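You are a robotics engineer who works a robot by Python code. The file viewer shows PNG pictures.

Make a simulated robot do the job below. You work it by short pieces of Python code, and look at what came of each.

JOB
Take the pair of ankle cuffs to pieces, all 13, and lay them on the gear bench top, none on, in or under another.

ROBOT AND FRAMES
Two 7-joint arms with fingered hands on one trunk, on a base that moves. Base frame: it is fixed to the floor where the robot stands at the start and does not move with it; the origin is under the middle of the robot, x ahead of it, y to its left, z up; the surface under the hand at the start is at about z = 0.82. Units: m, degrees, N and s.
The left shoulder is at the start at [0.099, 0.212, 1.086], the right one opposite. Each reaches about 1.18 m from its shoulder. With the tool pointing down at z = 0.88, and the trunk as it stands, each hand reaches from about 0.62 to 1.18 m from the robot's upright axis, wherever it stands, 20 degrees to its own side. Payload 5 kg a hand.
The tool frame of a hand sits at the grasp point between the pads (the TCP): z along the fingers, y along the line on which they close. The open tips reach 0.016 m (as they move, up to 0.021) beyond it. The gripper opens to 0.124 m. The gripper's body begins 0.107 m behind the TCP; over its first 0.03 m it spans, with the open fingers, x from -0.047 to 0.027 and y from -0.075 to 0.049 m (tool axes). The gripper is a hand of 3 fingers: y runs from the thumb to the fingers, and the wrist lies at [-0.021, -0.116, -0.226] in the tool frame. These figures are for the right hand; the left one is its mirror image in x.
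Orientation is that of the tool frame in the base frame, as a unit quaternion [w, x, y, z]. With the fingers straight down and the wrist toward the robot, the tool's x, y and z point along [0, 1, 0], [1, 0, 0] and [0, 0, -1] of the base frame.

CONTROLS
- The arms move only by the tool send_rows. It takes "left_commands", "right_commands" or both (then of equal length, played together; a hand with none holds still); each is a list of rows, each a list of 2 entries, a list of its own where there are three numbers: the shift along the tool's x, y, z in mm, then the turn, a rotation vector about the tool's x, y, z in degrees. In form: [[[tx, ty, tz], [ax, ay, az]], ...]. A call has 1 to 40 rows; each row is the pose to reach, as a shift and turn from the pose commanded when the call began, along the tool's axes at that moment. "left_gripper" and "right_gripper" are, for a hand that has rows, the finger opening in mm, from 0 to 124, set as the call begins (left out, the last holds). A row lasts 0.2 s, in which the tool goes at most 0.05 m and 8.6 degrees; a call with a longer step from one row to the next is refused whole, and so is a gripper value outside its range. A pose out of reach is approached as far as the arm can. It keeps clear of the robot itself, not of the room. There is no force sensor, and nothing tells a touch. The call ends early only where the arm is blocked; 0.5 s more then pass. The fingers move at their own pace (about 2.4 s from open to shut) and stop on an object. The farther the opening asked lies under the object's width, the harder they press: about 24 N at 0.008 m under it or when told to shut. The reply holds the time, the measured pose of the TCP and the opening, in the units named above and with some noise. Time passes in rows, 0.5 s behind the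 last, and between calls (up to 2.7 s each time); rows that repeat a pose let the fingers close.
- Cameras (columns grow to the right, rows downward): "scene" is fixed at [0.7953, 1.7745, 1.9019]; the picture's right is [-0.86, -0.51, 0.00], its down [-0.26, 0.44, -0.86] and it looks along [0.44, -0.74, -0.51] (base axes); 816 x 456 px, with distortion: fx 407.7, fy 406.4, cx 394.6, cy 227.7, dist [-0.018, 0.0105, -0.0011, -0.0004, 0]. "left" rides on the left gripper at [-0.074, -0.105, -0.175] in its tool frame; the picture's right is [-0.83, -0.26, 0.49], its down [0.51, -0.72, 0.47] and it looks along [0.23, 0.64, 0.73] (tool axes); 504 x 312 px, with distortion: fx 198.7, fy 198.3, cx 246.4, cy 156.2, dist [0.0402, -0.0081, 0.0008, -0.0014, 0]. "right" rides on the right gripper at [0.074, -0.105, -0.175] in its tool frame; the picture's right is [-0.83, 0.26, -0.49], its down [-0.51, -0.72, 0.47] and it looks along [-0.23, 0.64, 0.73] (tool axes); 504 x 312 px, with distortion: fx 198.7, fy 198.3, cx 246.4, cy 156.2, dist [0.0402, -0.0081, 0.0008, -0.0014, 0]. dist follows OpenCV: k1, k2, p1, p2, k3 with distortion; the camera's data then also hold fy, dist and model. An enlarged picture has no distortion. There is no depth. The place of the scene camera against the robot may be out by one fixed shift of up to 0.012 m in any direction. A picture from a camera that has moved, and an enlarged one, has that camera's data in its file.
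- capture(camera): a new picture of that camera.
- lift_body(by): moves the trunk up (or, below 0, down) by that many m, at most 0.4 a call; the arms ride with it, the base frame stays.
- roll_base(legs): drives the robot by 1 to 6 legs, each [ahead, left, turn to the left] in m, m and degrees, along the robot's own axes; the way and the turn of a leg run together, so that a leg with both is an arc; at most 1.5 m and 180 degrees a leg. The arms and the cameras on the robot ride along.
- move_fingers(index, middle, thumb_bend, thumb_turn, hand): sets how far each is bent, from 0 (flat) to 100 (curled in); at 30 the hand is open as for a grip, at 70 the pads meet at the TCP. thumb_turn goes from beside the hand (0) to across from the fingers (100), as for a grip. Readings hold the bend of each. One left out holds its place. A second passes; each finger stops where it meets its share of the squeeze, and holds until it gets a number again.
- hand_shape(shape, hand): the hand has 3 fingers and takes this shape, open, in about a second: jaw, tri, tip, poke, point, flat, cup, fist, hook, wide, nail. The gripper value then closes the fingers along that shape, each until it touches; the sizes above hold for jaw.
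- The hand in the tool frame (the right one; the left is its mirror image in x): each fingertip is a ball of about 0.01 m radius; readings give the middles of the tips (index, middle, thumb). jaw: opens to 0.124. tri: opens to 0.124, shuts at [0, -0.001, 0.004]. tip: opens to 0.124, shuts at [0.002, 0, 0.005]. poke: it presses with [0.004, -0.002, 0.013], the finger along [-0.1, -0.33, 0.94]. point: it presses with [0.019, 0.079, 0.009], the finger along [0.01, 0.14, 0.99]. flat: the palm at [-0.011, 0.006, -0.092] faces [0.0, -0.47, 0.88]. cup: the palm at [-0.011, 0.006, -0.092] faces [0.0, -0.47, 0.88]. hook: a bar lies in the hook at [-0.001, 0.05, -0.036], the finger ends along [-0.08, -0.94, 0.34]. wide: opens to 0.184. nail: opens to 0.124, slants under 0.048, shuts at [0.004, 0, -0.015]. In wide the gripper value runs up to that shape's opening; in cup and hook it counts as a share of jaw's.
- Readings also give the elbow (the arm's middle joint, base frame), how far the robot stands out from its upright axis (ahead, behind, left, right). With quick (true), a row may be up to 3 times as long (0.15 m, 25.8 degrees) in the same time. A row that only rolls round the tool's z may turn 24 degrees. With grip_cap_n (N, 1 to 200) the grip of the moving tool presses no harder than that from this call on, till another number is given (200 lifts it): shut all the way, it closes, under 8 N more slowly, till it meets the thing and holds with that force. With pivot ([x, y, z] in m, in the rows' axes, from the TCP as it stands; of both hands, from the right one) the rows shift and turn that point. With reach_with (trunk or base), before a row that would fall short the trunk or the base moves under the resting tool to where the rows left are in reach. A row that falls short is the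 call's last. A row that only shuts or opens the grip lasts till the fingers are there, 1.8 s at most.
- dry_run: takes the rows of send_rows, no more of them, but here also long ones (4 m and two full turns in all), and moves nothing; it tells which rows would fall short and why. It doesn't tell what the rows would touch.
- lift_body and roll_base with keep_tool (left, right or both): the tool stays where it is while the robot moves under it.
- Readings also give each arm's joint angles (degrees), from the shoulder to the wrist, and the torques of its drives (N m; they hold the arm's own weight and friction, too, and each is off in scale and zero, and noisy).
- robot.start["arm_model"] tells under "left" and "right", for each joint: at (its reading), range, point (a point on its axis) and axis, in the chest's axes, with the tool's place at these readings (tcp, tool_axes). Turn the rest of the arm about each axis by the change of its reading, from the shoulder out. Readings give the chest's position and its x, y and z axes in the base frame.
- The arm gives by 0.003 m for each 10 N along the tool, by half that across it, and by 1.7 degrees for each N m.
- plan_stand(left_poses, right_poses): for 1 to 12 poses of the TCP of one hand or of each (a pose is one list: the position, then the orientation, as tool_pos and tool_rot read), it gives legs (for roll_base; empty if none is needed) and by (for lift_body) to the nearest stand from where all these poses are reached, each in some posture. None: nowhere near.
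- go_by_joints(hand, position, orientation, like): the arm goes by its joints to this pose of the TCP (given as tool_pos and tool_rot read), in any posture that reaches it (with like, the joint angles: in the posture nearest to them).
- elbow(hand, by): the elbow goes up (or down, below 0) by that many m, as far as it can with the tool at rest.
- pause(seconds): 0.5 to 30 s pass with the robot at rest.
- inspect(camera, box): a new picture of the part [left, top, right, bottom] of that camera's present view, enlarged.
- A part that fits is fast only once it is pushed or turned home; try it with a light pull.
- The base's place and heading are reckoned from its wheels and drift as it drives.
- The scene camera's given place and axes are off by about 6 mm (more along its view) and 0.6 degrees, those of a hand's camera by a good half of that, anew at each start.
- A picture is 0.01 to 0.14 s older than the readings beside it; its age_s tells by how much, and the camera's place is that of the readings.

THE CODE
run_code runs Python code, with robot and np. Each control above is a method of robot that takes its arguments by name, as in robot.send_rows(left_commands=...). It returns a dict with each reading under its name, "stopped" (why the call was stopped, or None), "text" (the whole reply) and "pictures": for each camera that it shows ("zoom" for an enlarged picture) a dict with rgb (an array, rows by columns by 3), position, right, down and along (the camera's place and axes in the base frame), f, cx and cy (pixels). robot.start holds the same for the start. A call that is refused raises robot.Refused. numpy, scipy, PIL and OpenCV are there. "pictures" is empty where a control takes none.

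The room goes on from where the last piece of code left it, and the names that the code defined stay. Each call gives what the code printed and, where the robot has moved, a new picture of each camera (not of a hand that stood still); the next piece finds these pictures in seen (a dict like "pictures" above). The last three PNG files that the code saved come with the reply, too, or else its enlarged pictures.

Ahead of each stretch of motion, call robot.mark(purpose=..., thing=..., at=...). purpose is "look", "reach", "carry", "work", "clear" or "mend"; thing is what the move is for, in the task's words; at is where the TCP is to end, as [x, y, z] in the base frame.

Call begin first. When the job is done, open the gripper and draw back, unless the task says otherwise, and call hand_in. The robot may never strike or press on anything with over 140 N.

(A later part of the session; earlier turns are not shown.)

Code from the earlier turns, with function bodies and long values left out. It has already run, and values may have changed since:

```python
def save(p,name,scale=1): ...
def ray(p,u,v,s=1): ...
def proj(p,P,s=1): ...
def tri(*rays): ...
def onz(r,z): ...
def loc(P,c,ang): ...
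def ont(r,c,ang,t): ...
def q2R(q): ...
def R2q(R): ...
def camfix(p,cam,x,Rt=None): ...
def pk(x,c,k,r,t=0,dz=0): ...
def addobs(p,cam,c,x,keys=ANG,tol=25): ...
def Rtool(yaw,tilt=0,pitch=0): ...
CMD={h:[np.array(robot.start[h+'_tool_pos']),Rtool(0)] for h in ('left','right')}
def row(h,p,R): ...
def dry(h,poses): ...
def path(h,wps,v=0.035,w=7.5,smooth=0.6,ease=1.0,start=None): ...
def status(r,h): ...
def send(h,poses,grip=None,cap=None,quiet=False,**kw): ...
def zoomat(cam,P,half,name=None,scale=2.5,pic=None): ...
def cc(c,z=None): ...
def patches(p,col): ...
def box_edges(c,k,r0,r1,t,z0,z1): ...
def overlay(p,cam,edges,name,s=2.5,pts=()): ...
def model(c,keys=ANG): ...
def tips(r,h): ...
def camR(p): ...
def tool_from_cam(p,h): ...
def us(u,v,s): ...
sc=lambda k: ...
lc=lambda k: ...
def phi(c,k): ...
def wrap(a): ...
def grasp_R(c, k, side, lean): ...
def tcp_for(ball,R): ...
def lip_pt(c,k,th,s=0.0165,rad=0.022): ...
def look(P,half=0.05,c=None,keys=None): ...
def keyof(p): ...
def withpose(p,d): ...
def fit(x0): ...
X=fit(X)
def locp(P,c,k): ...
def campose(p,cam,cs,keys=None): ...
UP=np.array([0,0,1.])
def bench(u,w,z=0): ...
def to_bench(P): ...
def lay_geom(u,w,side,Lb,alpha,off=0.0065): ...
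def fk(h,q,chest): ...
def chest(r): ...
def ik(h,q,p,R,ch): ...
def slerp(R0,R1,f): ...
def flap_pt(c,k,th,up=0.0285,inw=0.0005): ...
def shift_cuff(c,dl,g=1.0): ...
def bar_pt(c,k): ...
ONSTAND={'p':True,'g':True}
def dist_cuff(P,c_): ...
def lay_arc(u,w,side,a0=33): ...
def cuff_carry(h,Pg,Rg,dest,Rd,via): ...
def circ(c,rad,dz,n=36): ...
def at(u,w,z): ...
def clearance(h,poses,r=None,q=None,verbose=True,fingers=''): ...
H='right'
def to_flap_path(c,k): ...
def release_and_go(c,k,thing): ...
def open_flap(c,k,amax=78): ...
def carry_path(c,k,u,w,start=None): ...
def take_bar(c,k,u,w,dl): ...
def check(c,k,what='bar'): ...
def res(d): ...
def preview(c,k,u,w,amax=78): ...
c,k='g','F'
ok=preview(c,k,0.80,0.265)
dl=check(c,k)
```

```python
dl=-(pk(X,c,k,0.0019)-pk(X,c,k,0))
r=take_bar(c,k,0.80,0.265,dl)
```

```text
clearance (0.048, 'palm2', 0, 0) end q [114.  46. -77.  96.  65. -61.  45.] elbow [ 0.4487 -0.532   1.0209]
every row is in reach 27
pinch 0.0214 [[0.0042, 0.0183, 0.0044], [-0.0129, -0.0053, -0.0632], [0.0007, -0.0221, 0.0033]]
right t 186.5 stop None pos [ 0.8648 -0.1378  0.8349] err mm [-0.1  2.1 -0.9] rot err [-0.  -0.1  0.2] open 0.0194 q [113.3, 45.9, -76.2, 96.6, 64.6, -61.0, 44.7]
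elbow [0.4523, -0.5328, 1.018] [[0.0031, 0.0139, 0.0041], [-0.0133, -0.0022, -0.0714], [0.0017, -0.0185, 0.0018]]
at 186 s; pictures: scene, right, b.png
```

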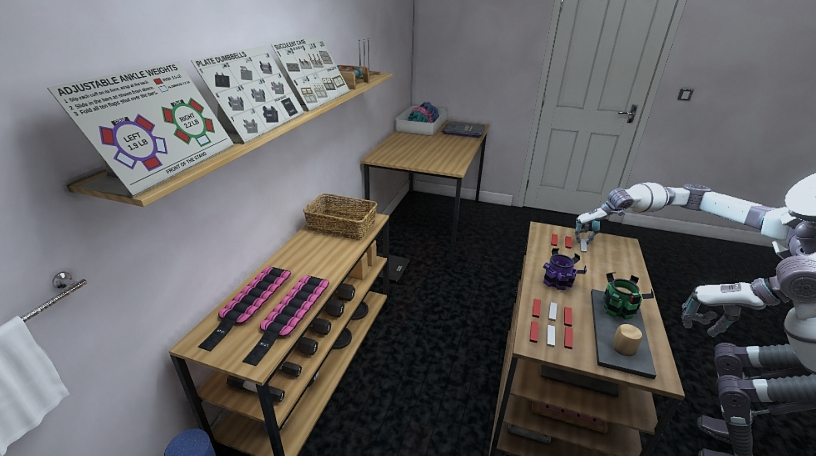

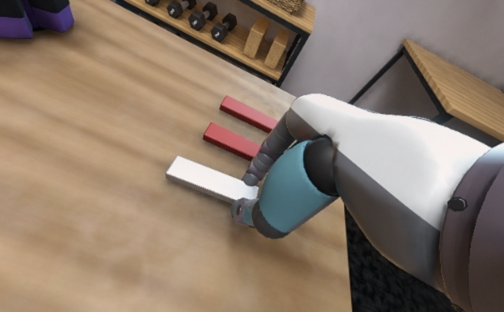

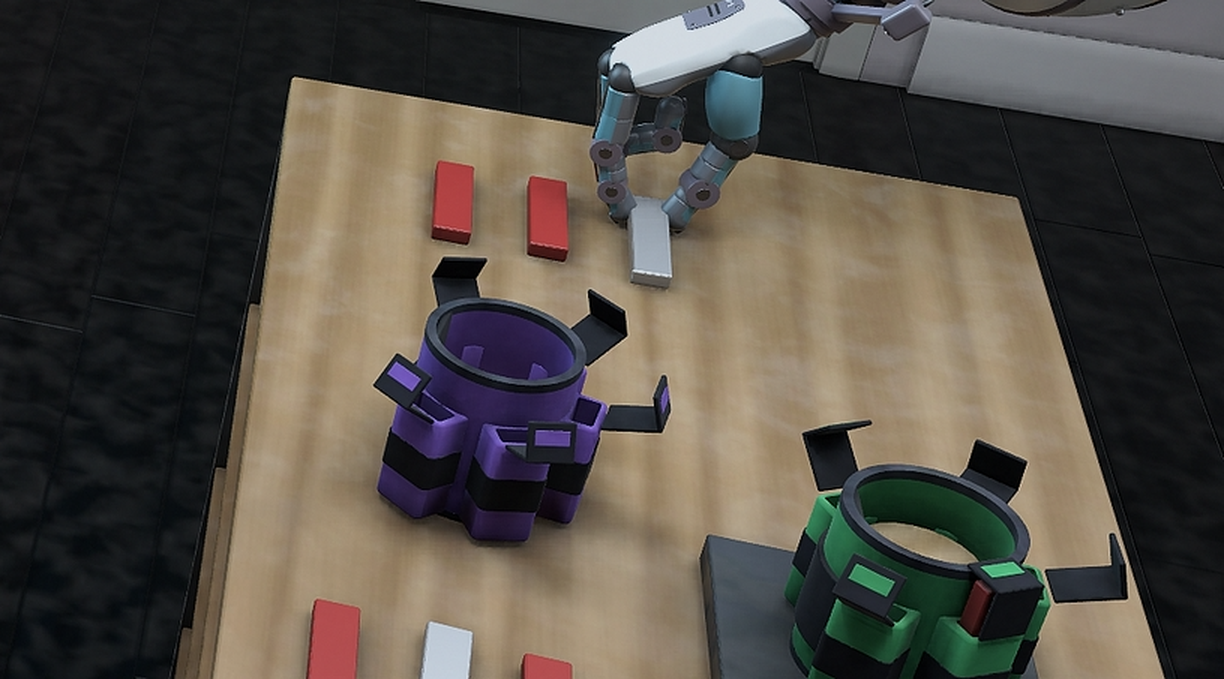

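```python
c,k='g','FL'
ok=preview(c,k,0.80,0.20)
if ok:
    r=release_and_go(c,k,'front bar of the green cuff');print(r['right_elbow'])
    dl=check(c,k,'flap')
```

```text
clearance (0.071, 'palm2', 0, 21) end q [138. -15. -91.  91.  53. -96.  51.] elbow [ 0.5427 -0.055   1.1757]
clearance (0.052, 'ixPIP', 3, 3) end q [137. -14. -92.  92.  52. -95.  51.] elbow [ 0.5467 -0.063   1.1689]
clearance (0.058, 'palm2', 0, 0) end q [108.  52. -71. 107.  62. -65.  48.] elbow [ 0.4104 -0.5659  0.9985]
every row is in reach
clearance (0.071, 'palm2', 0, 21) end q [138. -15. -91.  91.  53. -96.  51.] elbow [ 0.5427 -0.055   1.1757]
every row is in reach 22
right t 193.0 stop None pos [0.6205 0.3729 0.9533] err mm [-0.5  0.2 -0.6] rot err [-0.1 -0.1 -0. ] open 0.0421 q [138.2, -14.9, -92.7, 91.1, 53.6, -94.2, 52.3]
[0.5412, -0.0539, 1.1904]
cuff shift by scene []
tips r,t,dz [array([ 63.5, -31.6,  -7.3]), array([63.5, 31.5, -5.9])]
tool - wanted [ 0.5  0.4 -0.8]
at 193 s; pictures: scene, right, a.png, b.png, c.png
```

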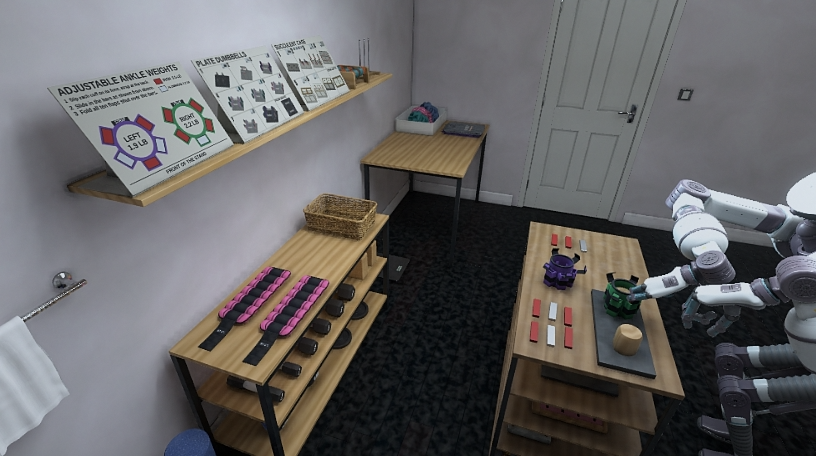

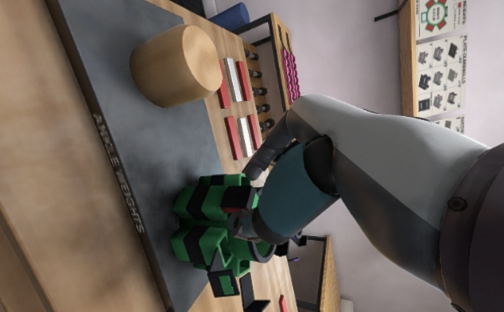

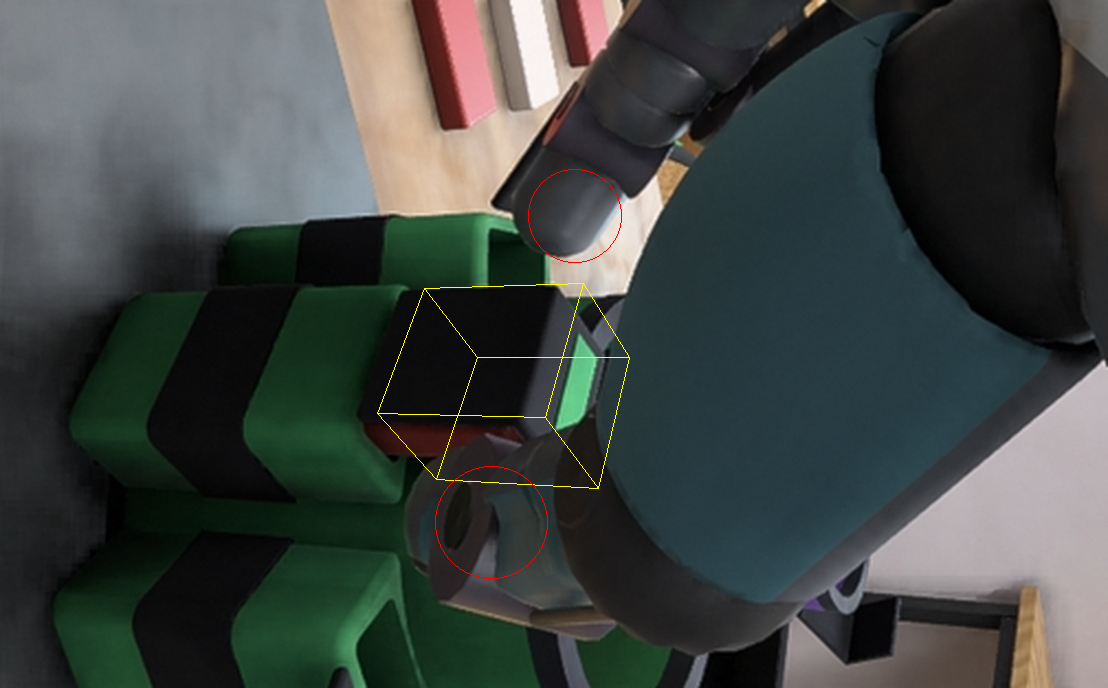

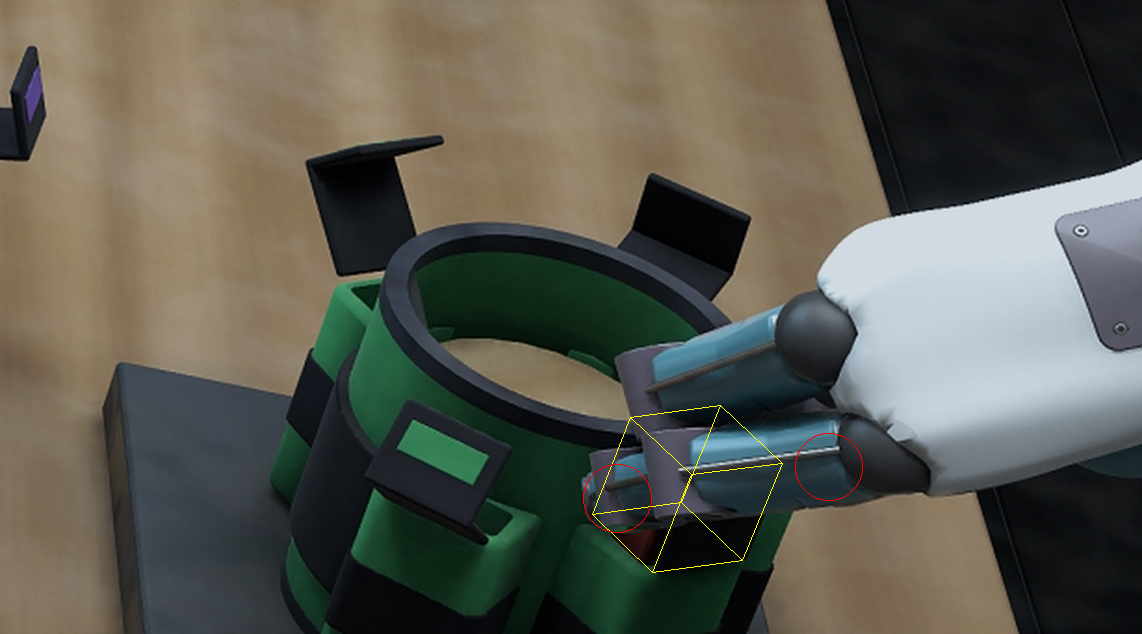

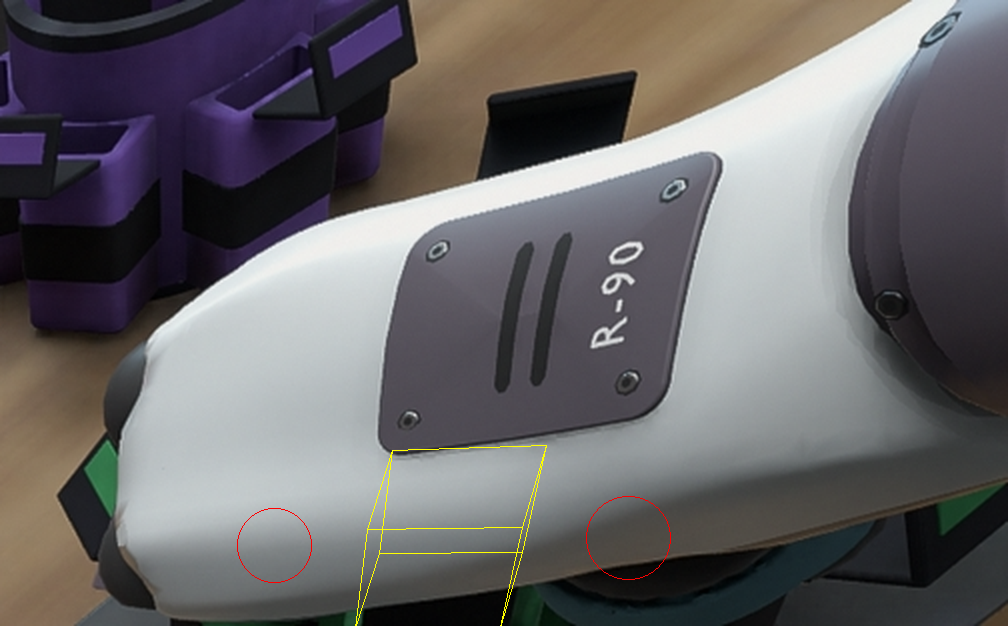

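```python
r=open_flap(c,k)
dl=check(c,k)
```

```text
pinch 0.0233
right t 196.4 stop None pos [0.6023 0.3937 0.9323] err mm [ 0.1 -0.2  0.5] rot err [0.  0.  0.1] open 0.0234 q [136.7, -18.0, -93.6, 89.8, 52.5, -95.0, 54.0]
elbow [0.5328, -0.0322, 1.1744]
right t 199.0 stop None pos [0.6291 0.3646 0.9407] err mm [ 1.2 -0.3  0.8] rot err [-0.  0. -0.] open 0.0385 q [136.9, -13.9, -93.7, 91.8, 52.4, -93.4, 52.6]
cuff shift by scene []
tips r,t,dz [array([ 52.7, -30.5, -19.9]), array([ 52.6,  29.8, -18.8])]
tool - wanted [1.1 0.5 0.7]
at 199 s; pictures: scene, right, a.png, b.png, c.png
```

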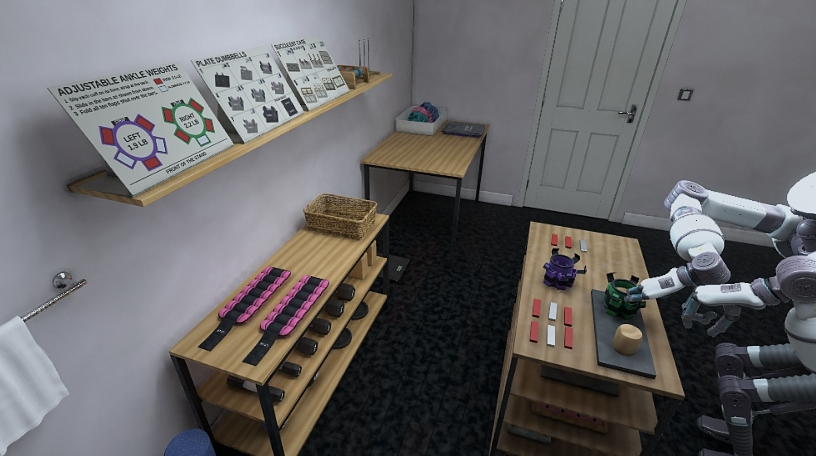

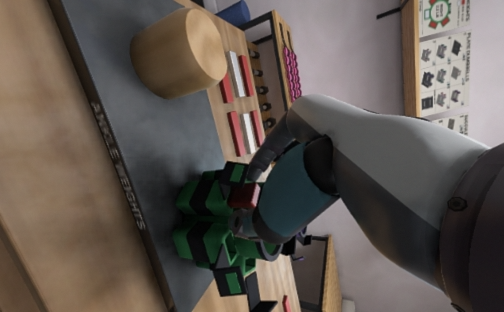

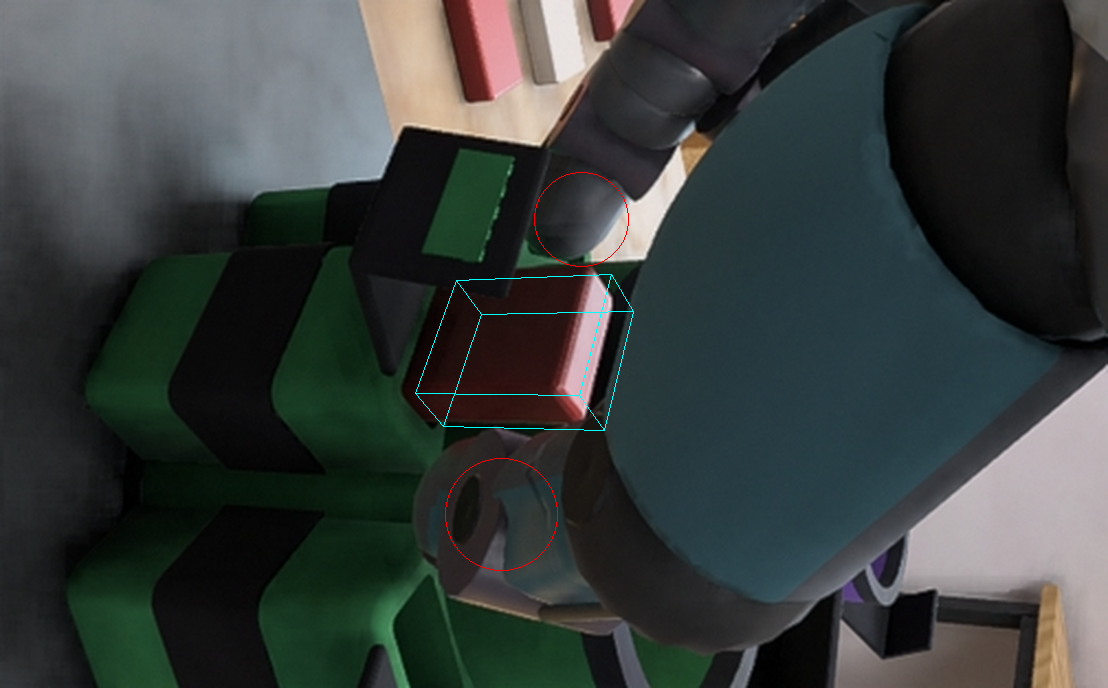

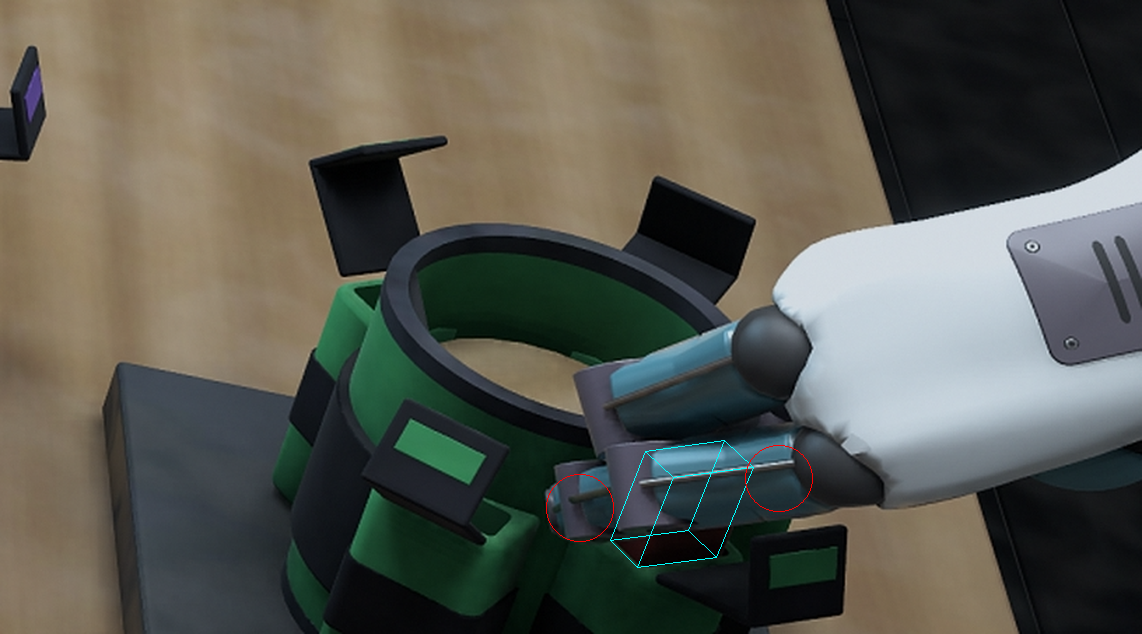

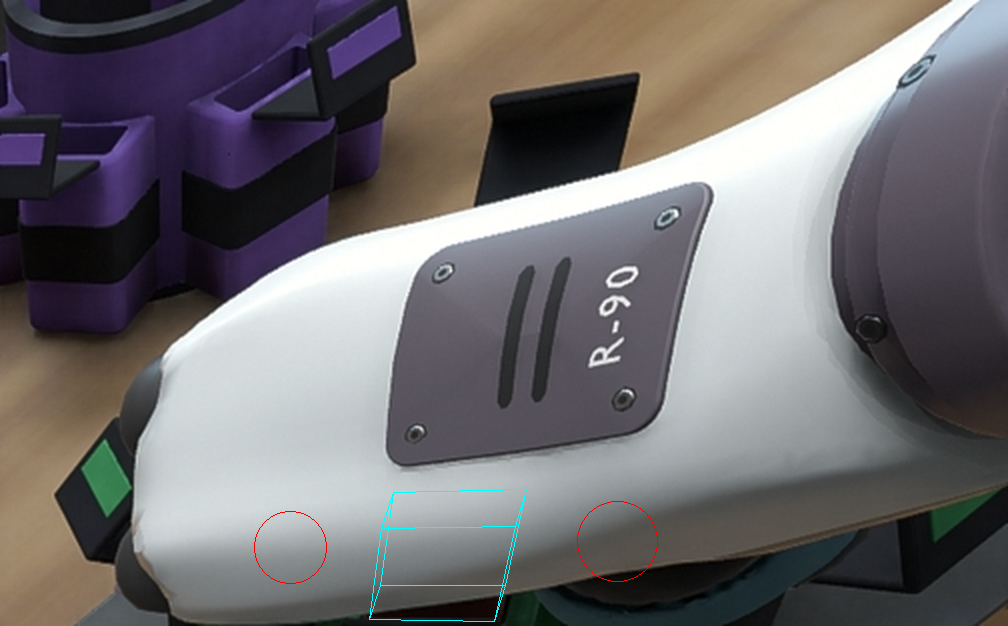

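```python
dl=-(pk(X,c,k,0.0019)-pk(X,c,k,0))
r=take_bar(c,k,0.80,0.20,dl)
```

```text
clearance (0.048, 'palm2', 0, 0) end q [109.  52. -74. 107.  62. -63.  49.] elbow [ 0.4093 -0.5672  1.0136]
every row is in reach 26
pinch 0.0211 [[0.0034, 0.0189, 0.0056], [-0.0129, -0.0053, -0.0639], [0.0004, -0.0223, 0.003]]
right t 206.4 stop None pos [ 0.8012 -0.1524  0.8359] err mm [-0.   0.5  0.1] rot err [ 0.1 -0.1 -0.2] open 0.0211 q [112.7, 52.5, -77.6, 107.3, 63.0, -61.2, 49.7]
elbow [0.4113, -0.5712, 1.0296] [[0.003, 0.0167, 0.0054], [-0.0132, -0.0021, -0.0706], [0.0009, -0.0215, 0.0026]]
at 206 s; pictures: scene, right, b.png
```

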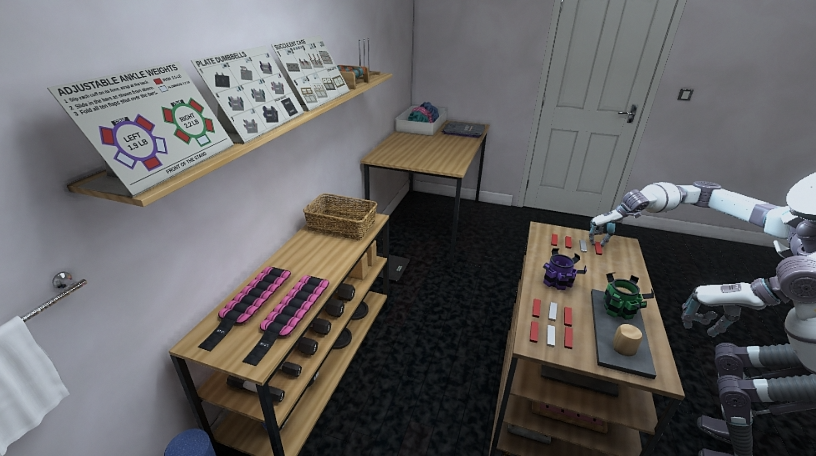

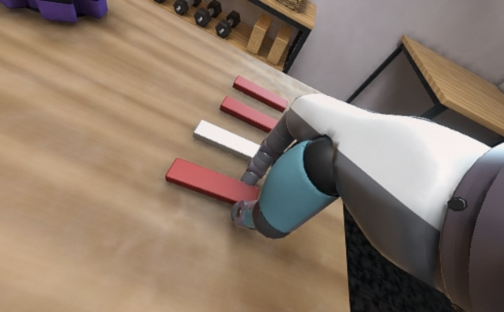

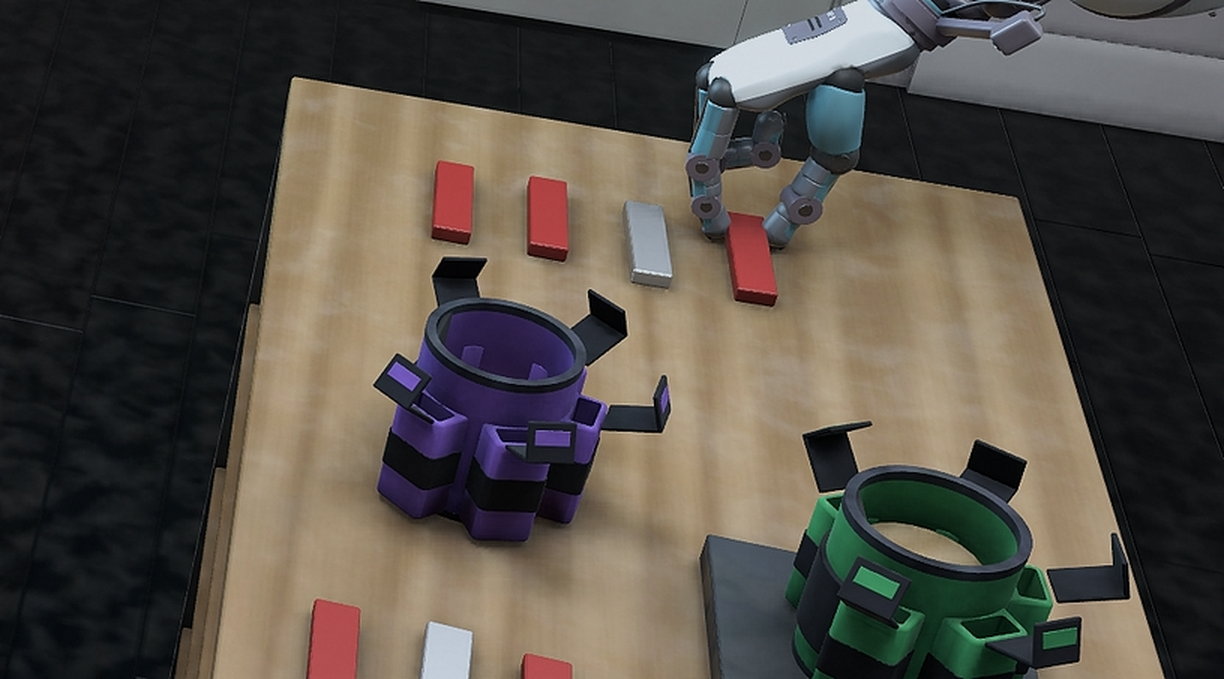

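```python
Rg=Rtool(43);Pg=cc('g')+UP*(-0.014)+Rg[:,1]*0.0
P0,R0=CMD[H]
p1=path(H,[(P0+UP*0.07,R0)],v=0.03)
m=P0*0.5+Pg*0.5;m[2]=1.0
p2=path(H,[(m,slerp(R0,Rg,0.6)),(Pg+UP*0.065,Rg),(Pg+UP*0.03,Rg,0.025),(Pg,Rg,0.015)],v=0.04,smooth=0.7,ease=1.5,start=p1[-1])
b,q=clearance(H,p1+p2)
Rd=Rtool(30);end=bench(0.595,0.155);end[2]=Pg[2]-0.0212
def green_carry(start):
    top=Pg+UP*0.108;v=top*0.3+end*0.7;v[2]=top[2]-0.008
    return path(H,[(Pg+UP*0.015,Rg,0.008),(Pg+UP*0.09,Rg,0.02),(top,Rg,0.02),(v,slerp(Rg,Rd,0.8)),(end+UP*0.06,Rd),(end+UP*0.012,Rd,0.022),(end,Rd,0.007)],v=0.035,smooth=0.6,ease=1.5,start=start)
p3=green_carry((Pg,Rg));b3,_=clearance(H,p3,q=q)
t=dry(H,p1+p2[::2]+p3).split('\n')[0];print(t,len(p2),len(p3));assert t.startswith('every') and min(b[0],b3[0])>0.015
robot.mark(purpose='clear',thing='front-left bar of the green cuff',at=list(p1[-1][0]))
send(H,[tuple(CMD[H])]*2+p1,grip=35,quiet=True)
robot.mark(purpose='reach',thing='green cuff',at=list(Pg))
r=send(H,p2,grip=117);print(r['right_fingertips'])
zl=zoomat('left',cc('g'),0.085);zs=zoomat('scene',cc('g'),0.1)
overlay(zl,'left',[('yellow',circ('g',0.047,-0.0028))],'a.png',2.2,tips(r,H));overlay(zs,'scene',[('yellow',circ('g',0.047,-0.0028))],'b.png',1.5,tips(r,H))
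```

```text
clearance (0.063, 'palm2', 0, 21) end q [127.   4. -82.  96.  64. -74.  52.] elbow [ 0.577  -0.2098  1.1071]
clearance (0.066, 'palm2', 0, 0) end q [123.  32. -80. 114.  62. -76.  53.] elbow [ 0.5224 -0.433   1.0791]
every row is in reach 18 20
right t 212.8 stop None pos [0.6656 0.3244 0.9411] err mm [ 0.8  1.  -0.9] rot err [0. 0. 0.] open 0.1102 q [126.9, 4.0, -82.4, 96.1, 63.5, -73.5, 51.8]
[[-0.0003, 0.0677, 0.0043], [-0.0139, -0.005, -0.057], [0.0, -0.0695, 0.0031]]
at 214 s; pictures: scene, right, a.png, b.png
```

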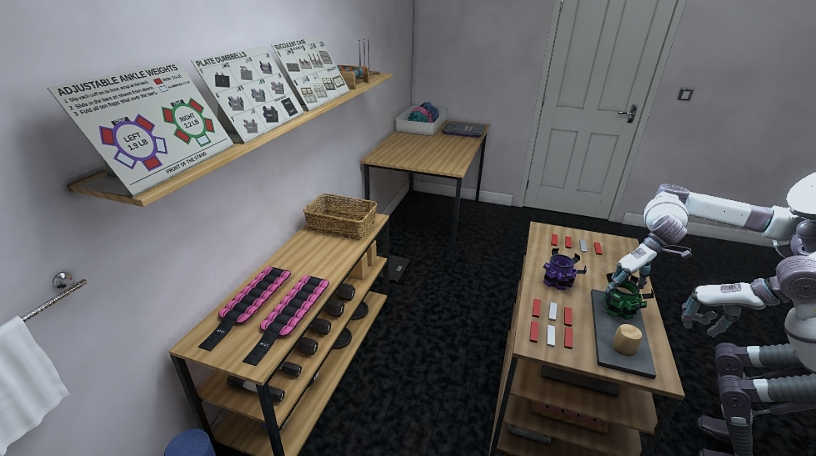

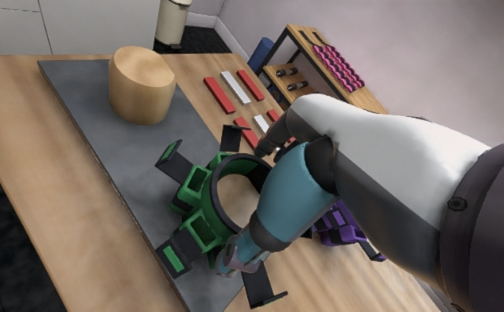

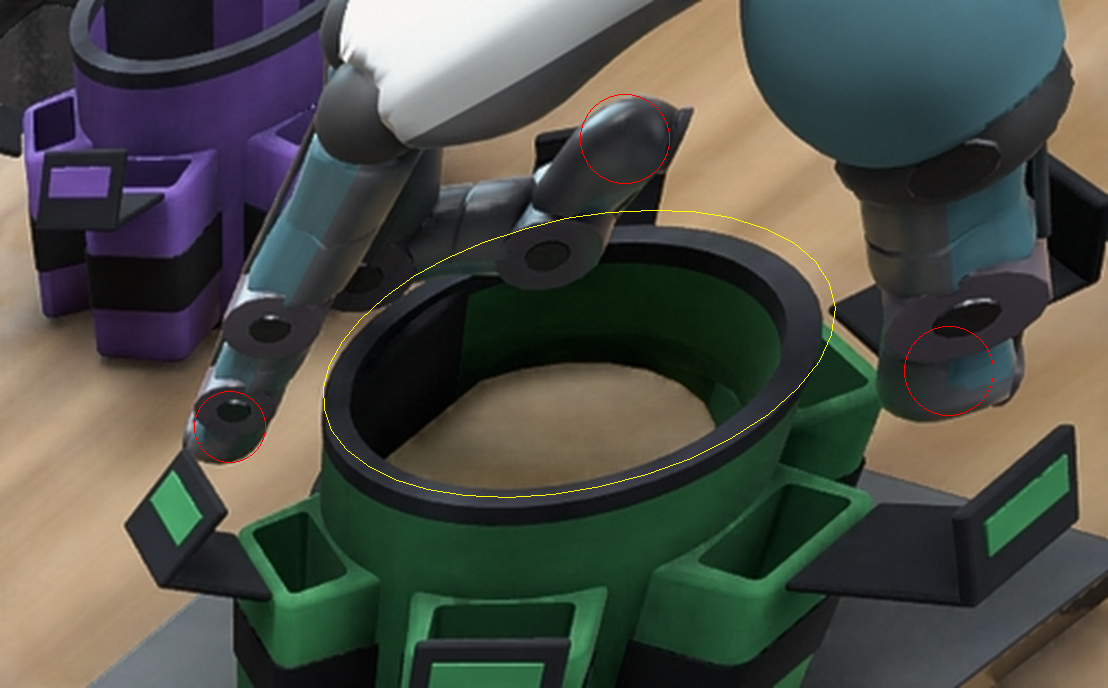

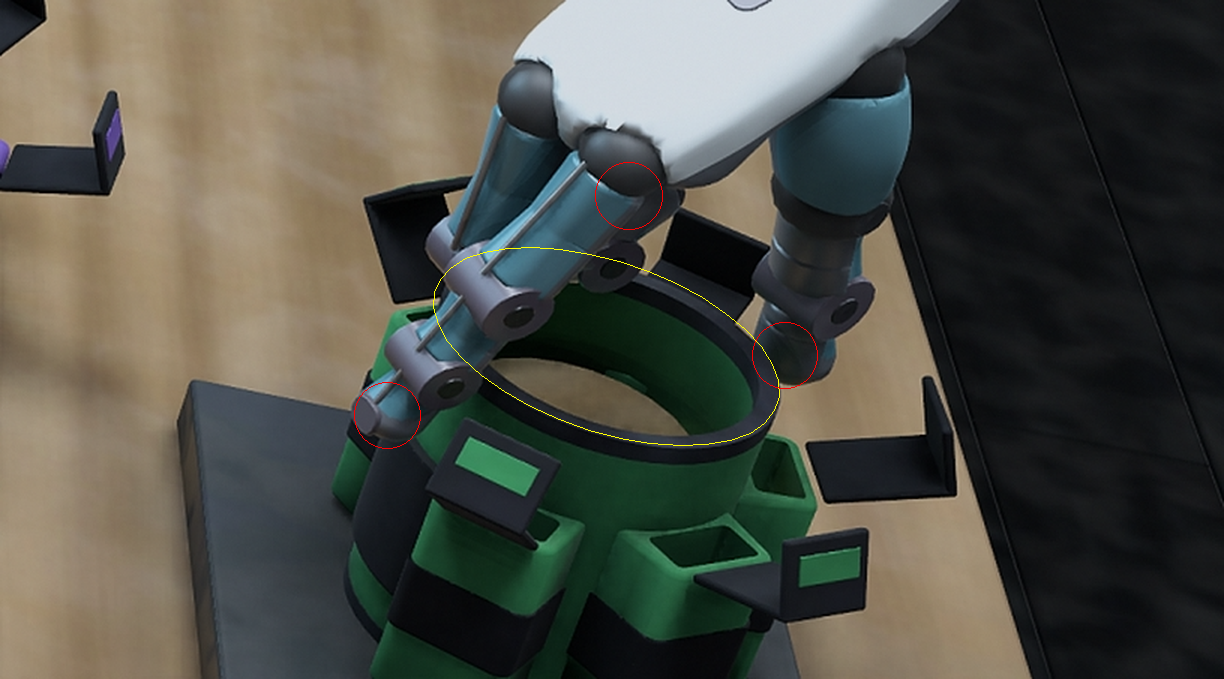

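```python
r=send(H,[tuple(CMD[H])],grip=0,cap=18);print(r['right_fingertips'])
robot.mark(purpose='carry',thing='green cuff',at=list(end))
assert 0.08<r['right_opening']<0.108
r=send(H,path(H,[(Pg+UP*0.015,Rg,0.008),(Pg+UP*0.108,Rg,0.02)],ease=1.5));print(r['right_fingertips'])
zl=zoomat('right',CMD[H][0]-UP*0.04,0.11,'a.png',2);zs=zoomat('scene',CMD[H][0]-UP*0.09,0.17,'b.png',1.6)
```

```text
right t 217.5 stop None pos [0.6657 0.3243 0.9411] err mm [ 0.9  0.9 -0.9] rot err [ 0.1 -0.   0. ] open 0.0843 q [126.9, 4.0, -82.4, 96.1, 63.5, -73.5, 51.8]
[[0.0002, 0.0515, 0.0047], [-0.0132, -0.0053, -0.0645], [0.0003, -0.0526, 0.0039]]
right t 219.9 stop None pos [0.6653 0.3239 1.0493] err mm [ 0.5  0.5 -0.7] rot err [0. 0. 0.] open 0.084 q [135.1, 2.8, -76.5, 92.2, 72.2, -78.4, 48.2]
[[0.0002, 0.0515, 0.0047], [-0.0128, -0.002, -0.0712], [0.0003, -0.0526, 0.0039]]
at 220 s; pictures: scene, right, a.png, b.png
```

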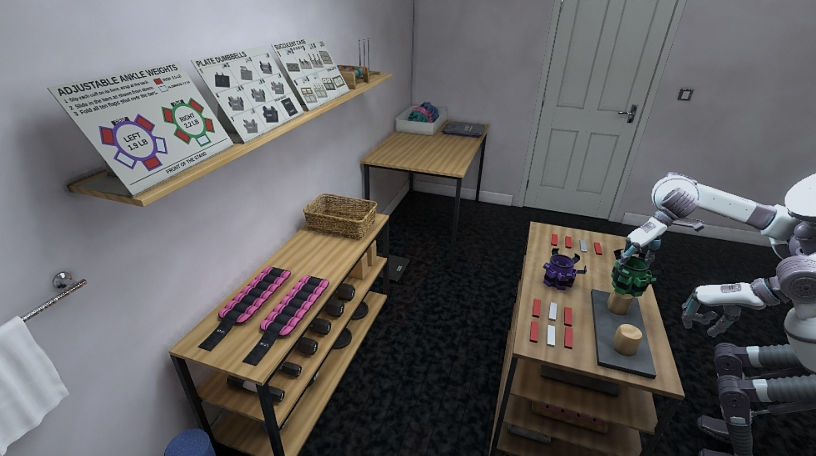

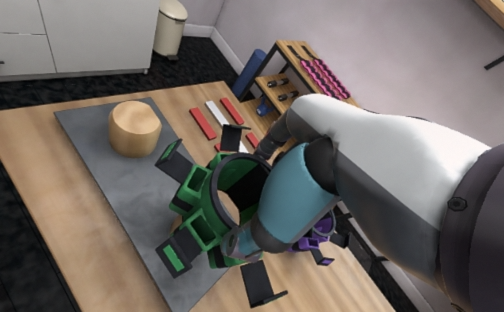

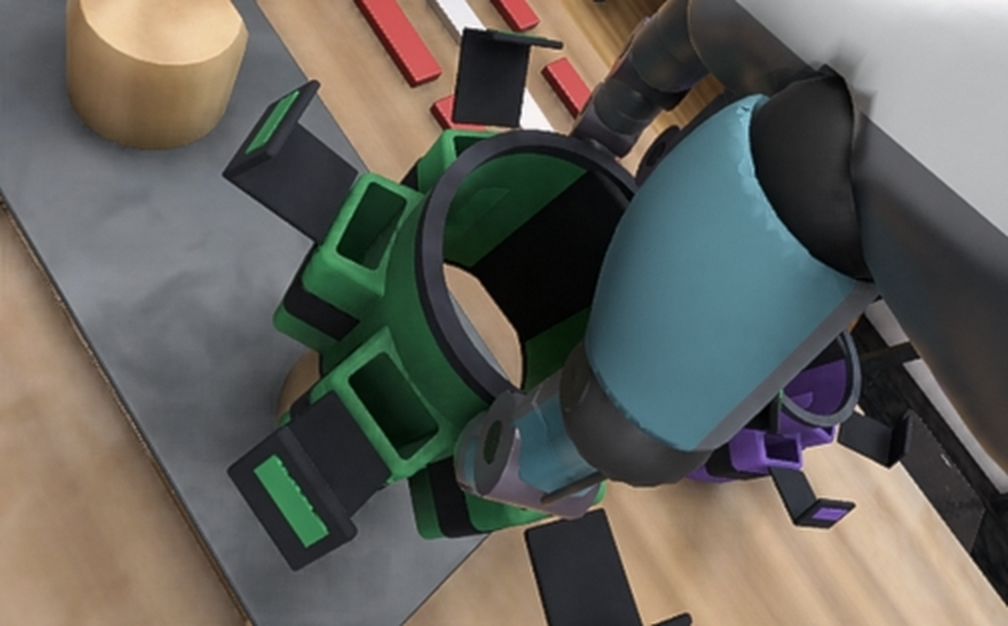

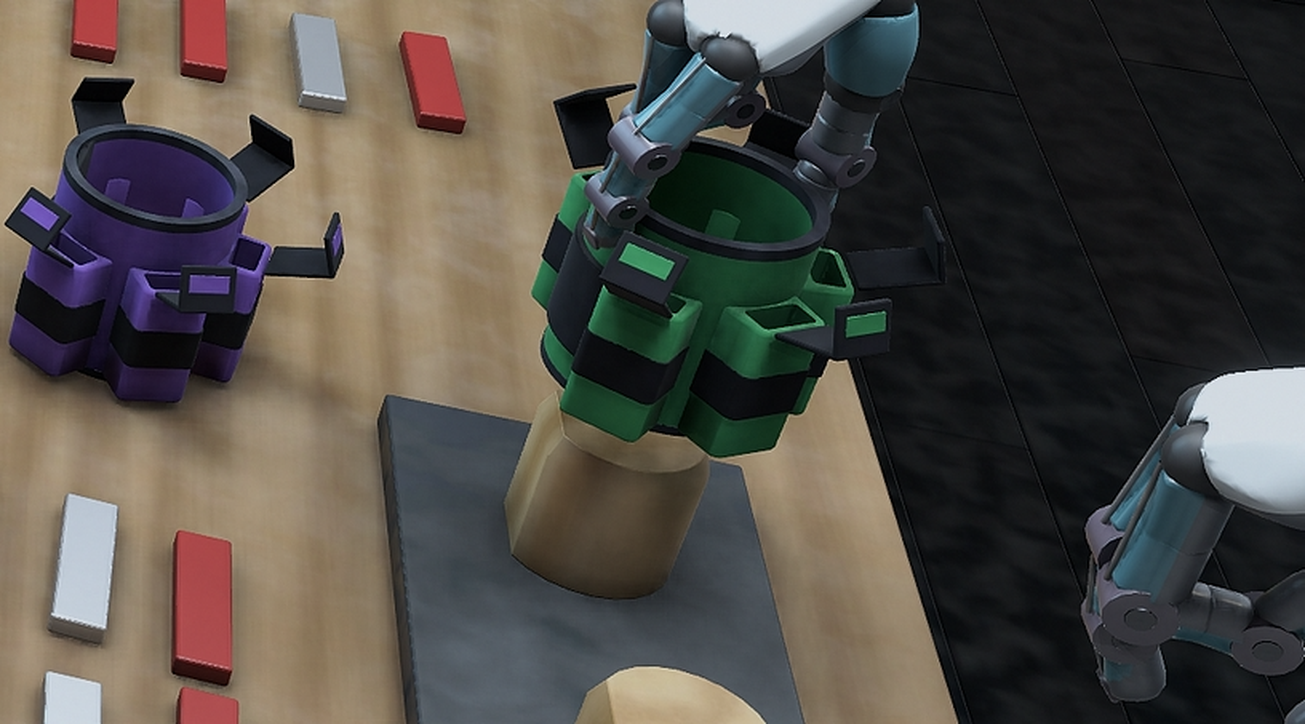

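```python
ONSTAND['g']=False
top=CMD[H][0];v=top*0.3+end*0.7;v[2]=top[2]-0.008
p3=path(H,[(v,slerp(Rg,Rd,0.8)),(end+UP*0.06,Rd),(end+UP*0.012,Rd,0.022),(end,Rd,0.007)],v=0.035,smooth=0.8,ease=2)
r=send(H,p3);print(r['right_fingertips'])
zs=zoomat('scene',CMD[H][0]-UP*0.05,0.14,'b.png',1.6);zl=zoomat('right',CMD[H][0]-UP*0.04,0.11,'a.png',2)
```

```text
right t 223.1 stop None pos [0.7108 0.0688 0.9206] err mm [ 1.3 -1.5 -0.2] rot err [-0.2  0.1 -0.3] open 0.0839 q [124.3, 31.9, -79.9, 113.9, 62.9, -75.8, 53.2]
[[0.0002, 0.0515, 0.0047], [-0.0128, -0.002, -0.0712], [0.0003, -0.0526, 0.0039]]
at 223 s; pictures: scene, right, b.png, a.png
```

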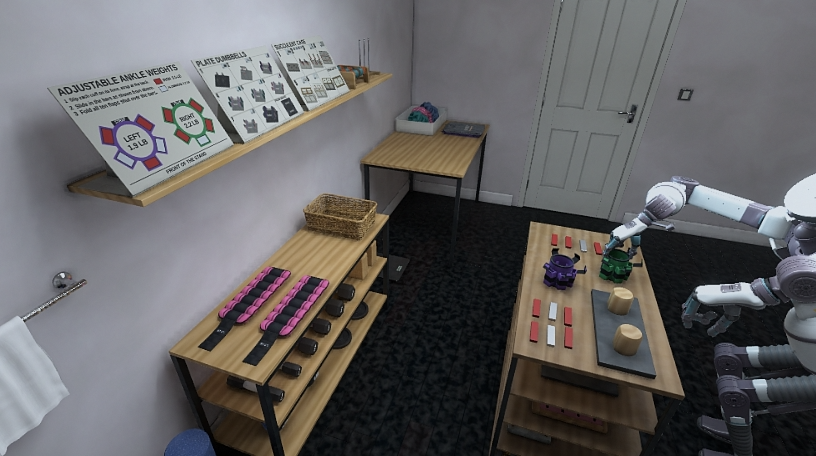

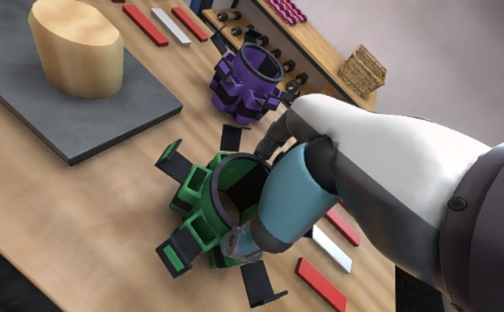

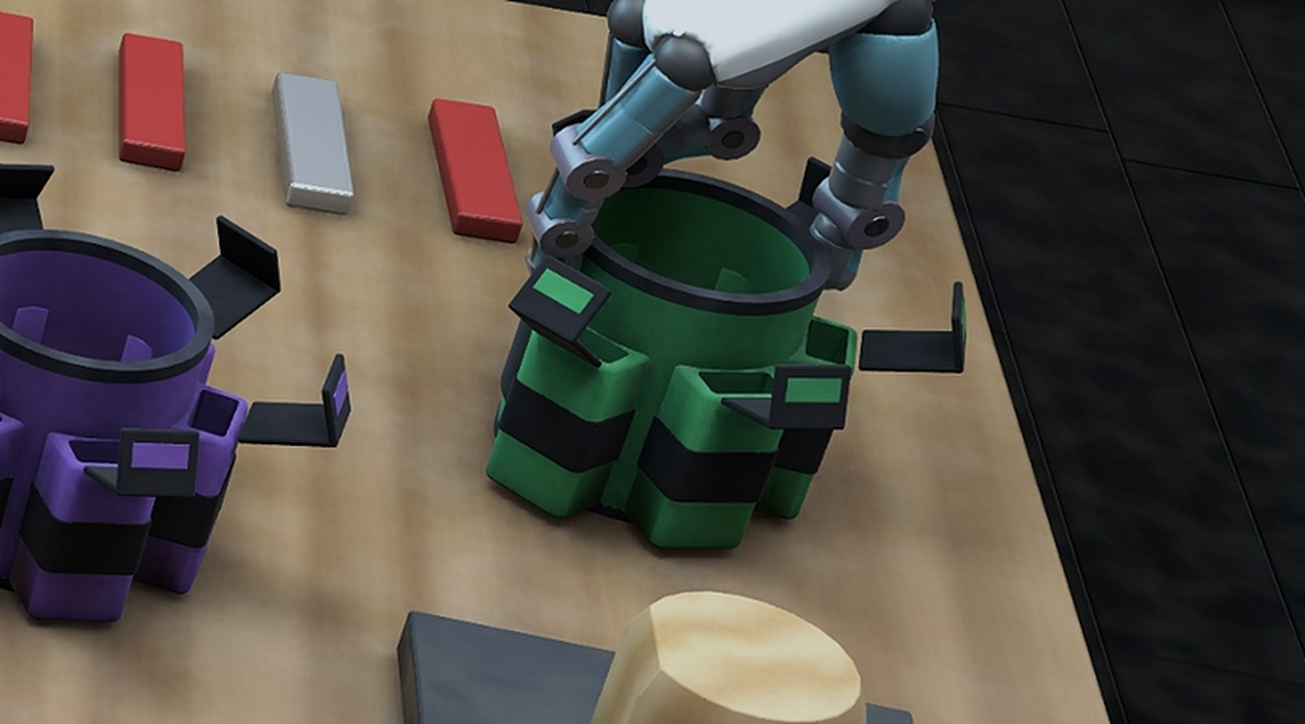

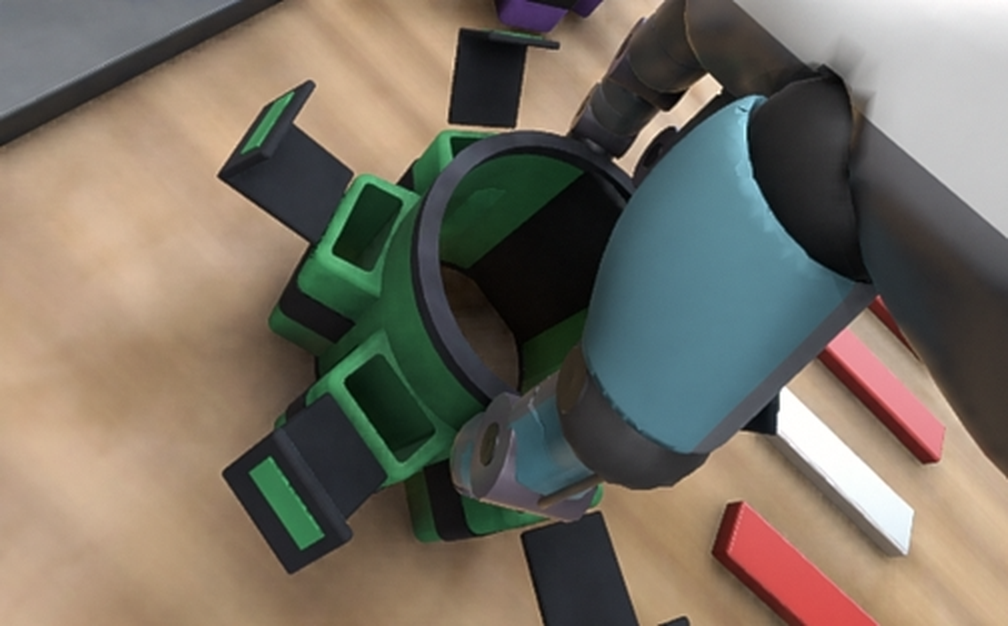

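```python
P0,R0=CMD[H];home=np.array([0.64,-0.04,1.10])
pth=[(P0,R0)]*3+path(H,[(P0+UP*0.012,R0,0.012),(P0+UP*0.08,R0,0.03),(home,Rtool(25))],v=0.035,smooth=0.8,ease=2)
t=dry(H,pth).split('\n')[0];print(t);assert t.startswith('every');clearance(H,pth)
robot.mark(purpose='clear',thing='green cuff',at=list(home))
r=send(H,pth,grip=120,left_commands=[[[0,0,0],[0,0,0]]]*len(pth),left_gripper=120)
print(r['left_opening'],r['left_tool_pos'])
zs=zoomat('scene',bench(0.42,0.26,0.03),0.34,'a.png',1.9)
zs=zoomat('scene',bench(0.2,0.27,0.03),0.17,'b.png',1.5)
zs=zoomat('scene',bench(0.62,0.27,0.03),0.19,'c.png',1.5)
```

```text
every row is in reach
clearance (0.112, 'ixPIP', 2, 0) end q [137.  43. -69. 121.  81. -88.  53.] elbow [ 0.4633 -0.5132  1.1647]
right t 231.0 stop None pos [ 0.6406 -0.041   1.0996] err mm [ 0.6 -1.  -0.4] rot err [-0.1  0.2 -0.3] open 0.1144 q [135.5, 43.2, -68.6, 121.2, 80.8, -87.9, 53.1]
0.1169 [0.4983, 0.6697, 1.1196]
at 231 s; pictures: scene, right, left, a.png, b.png, c.png
```

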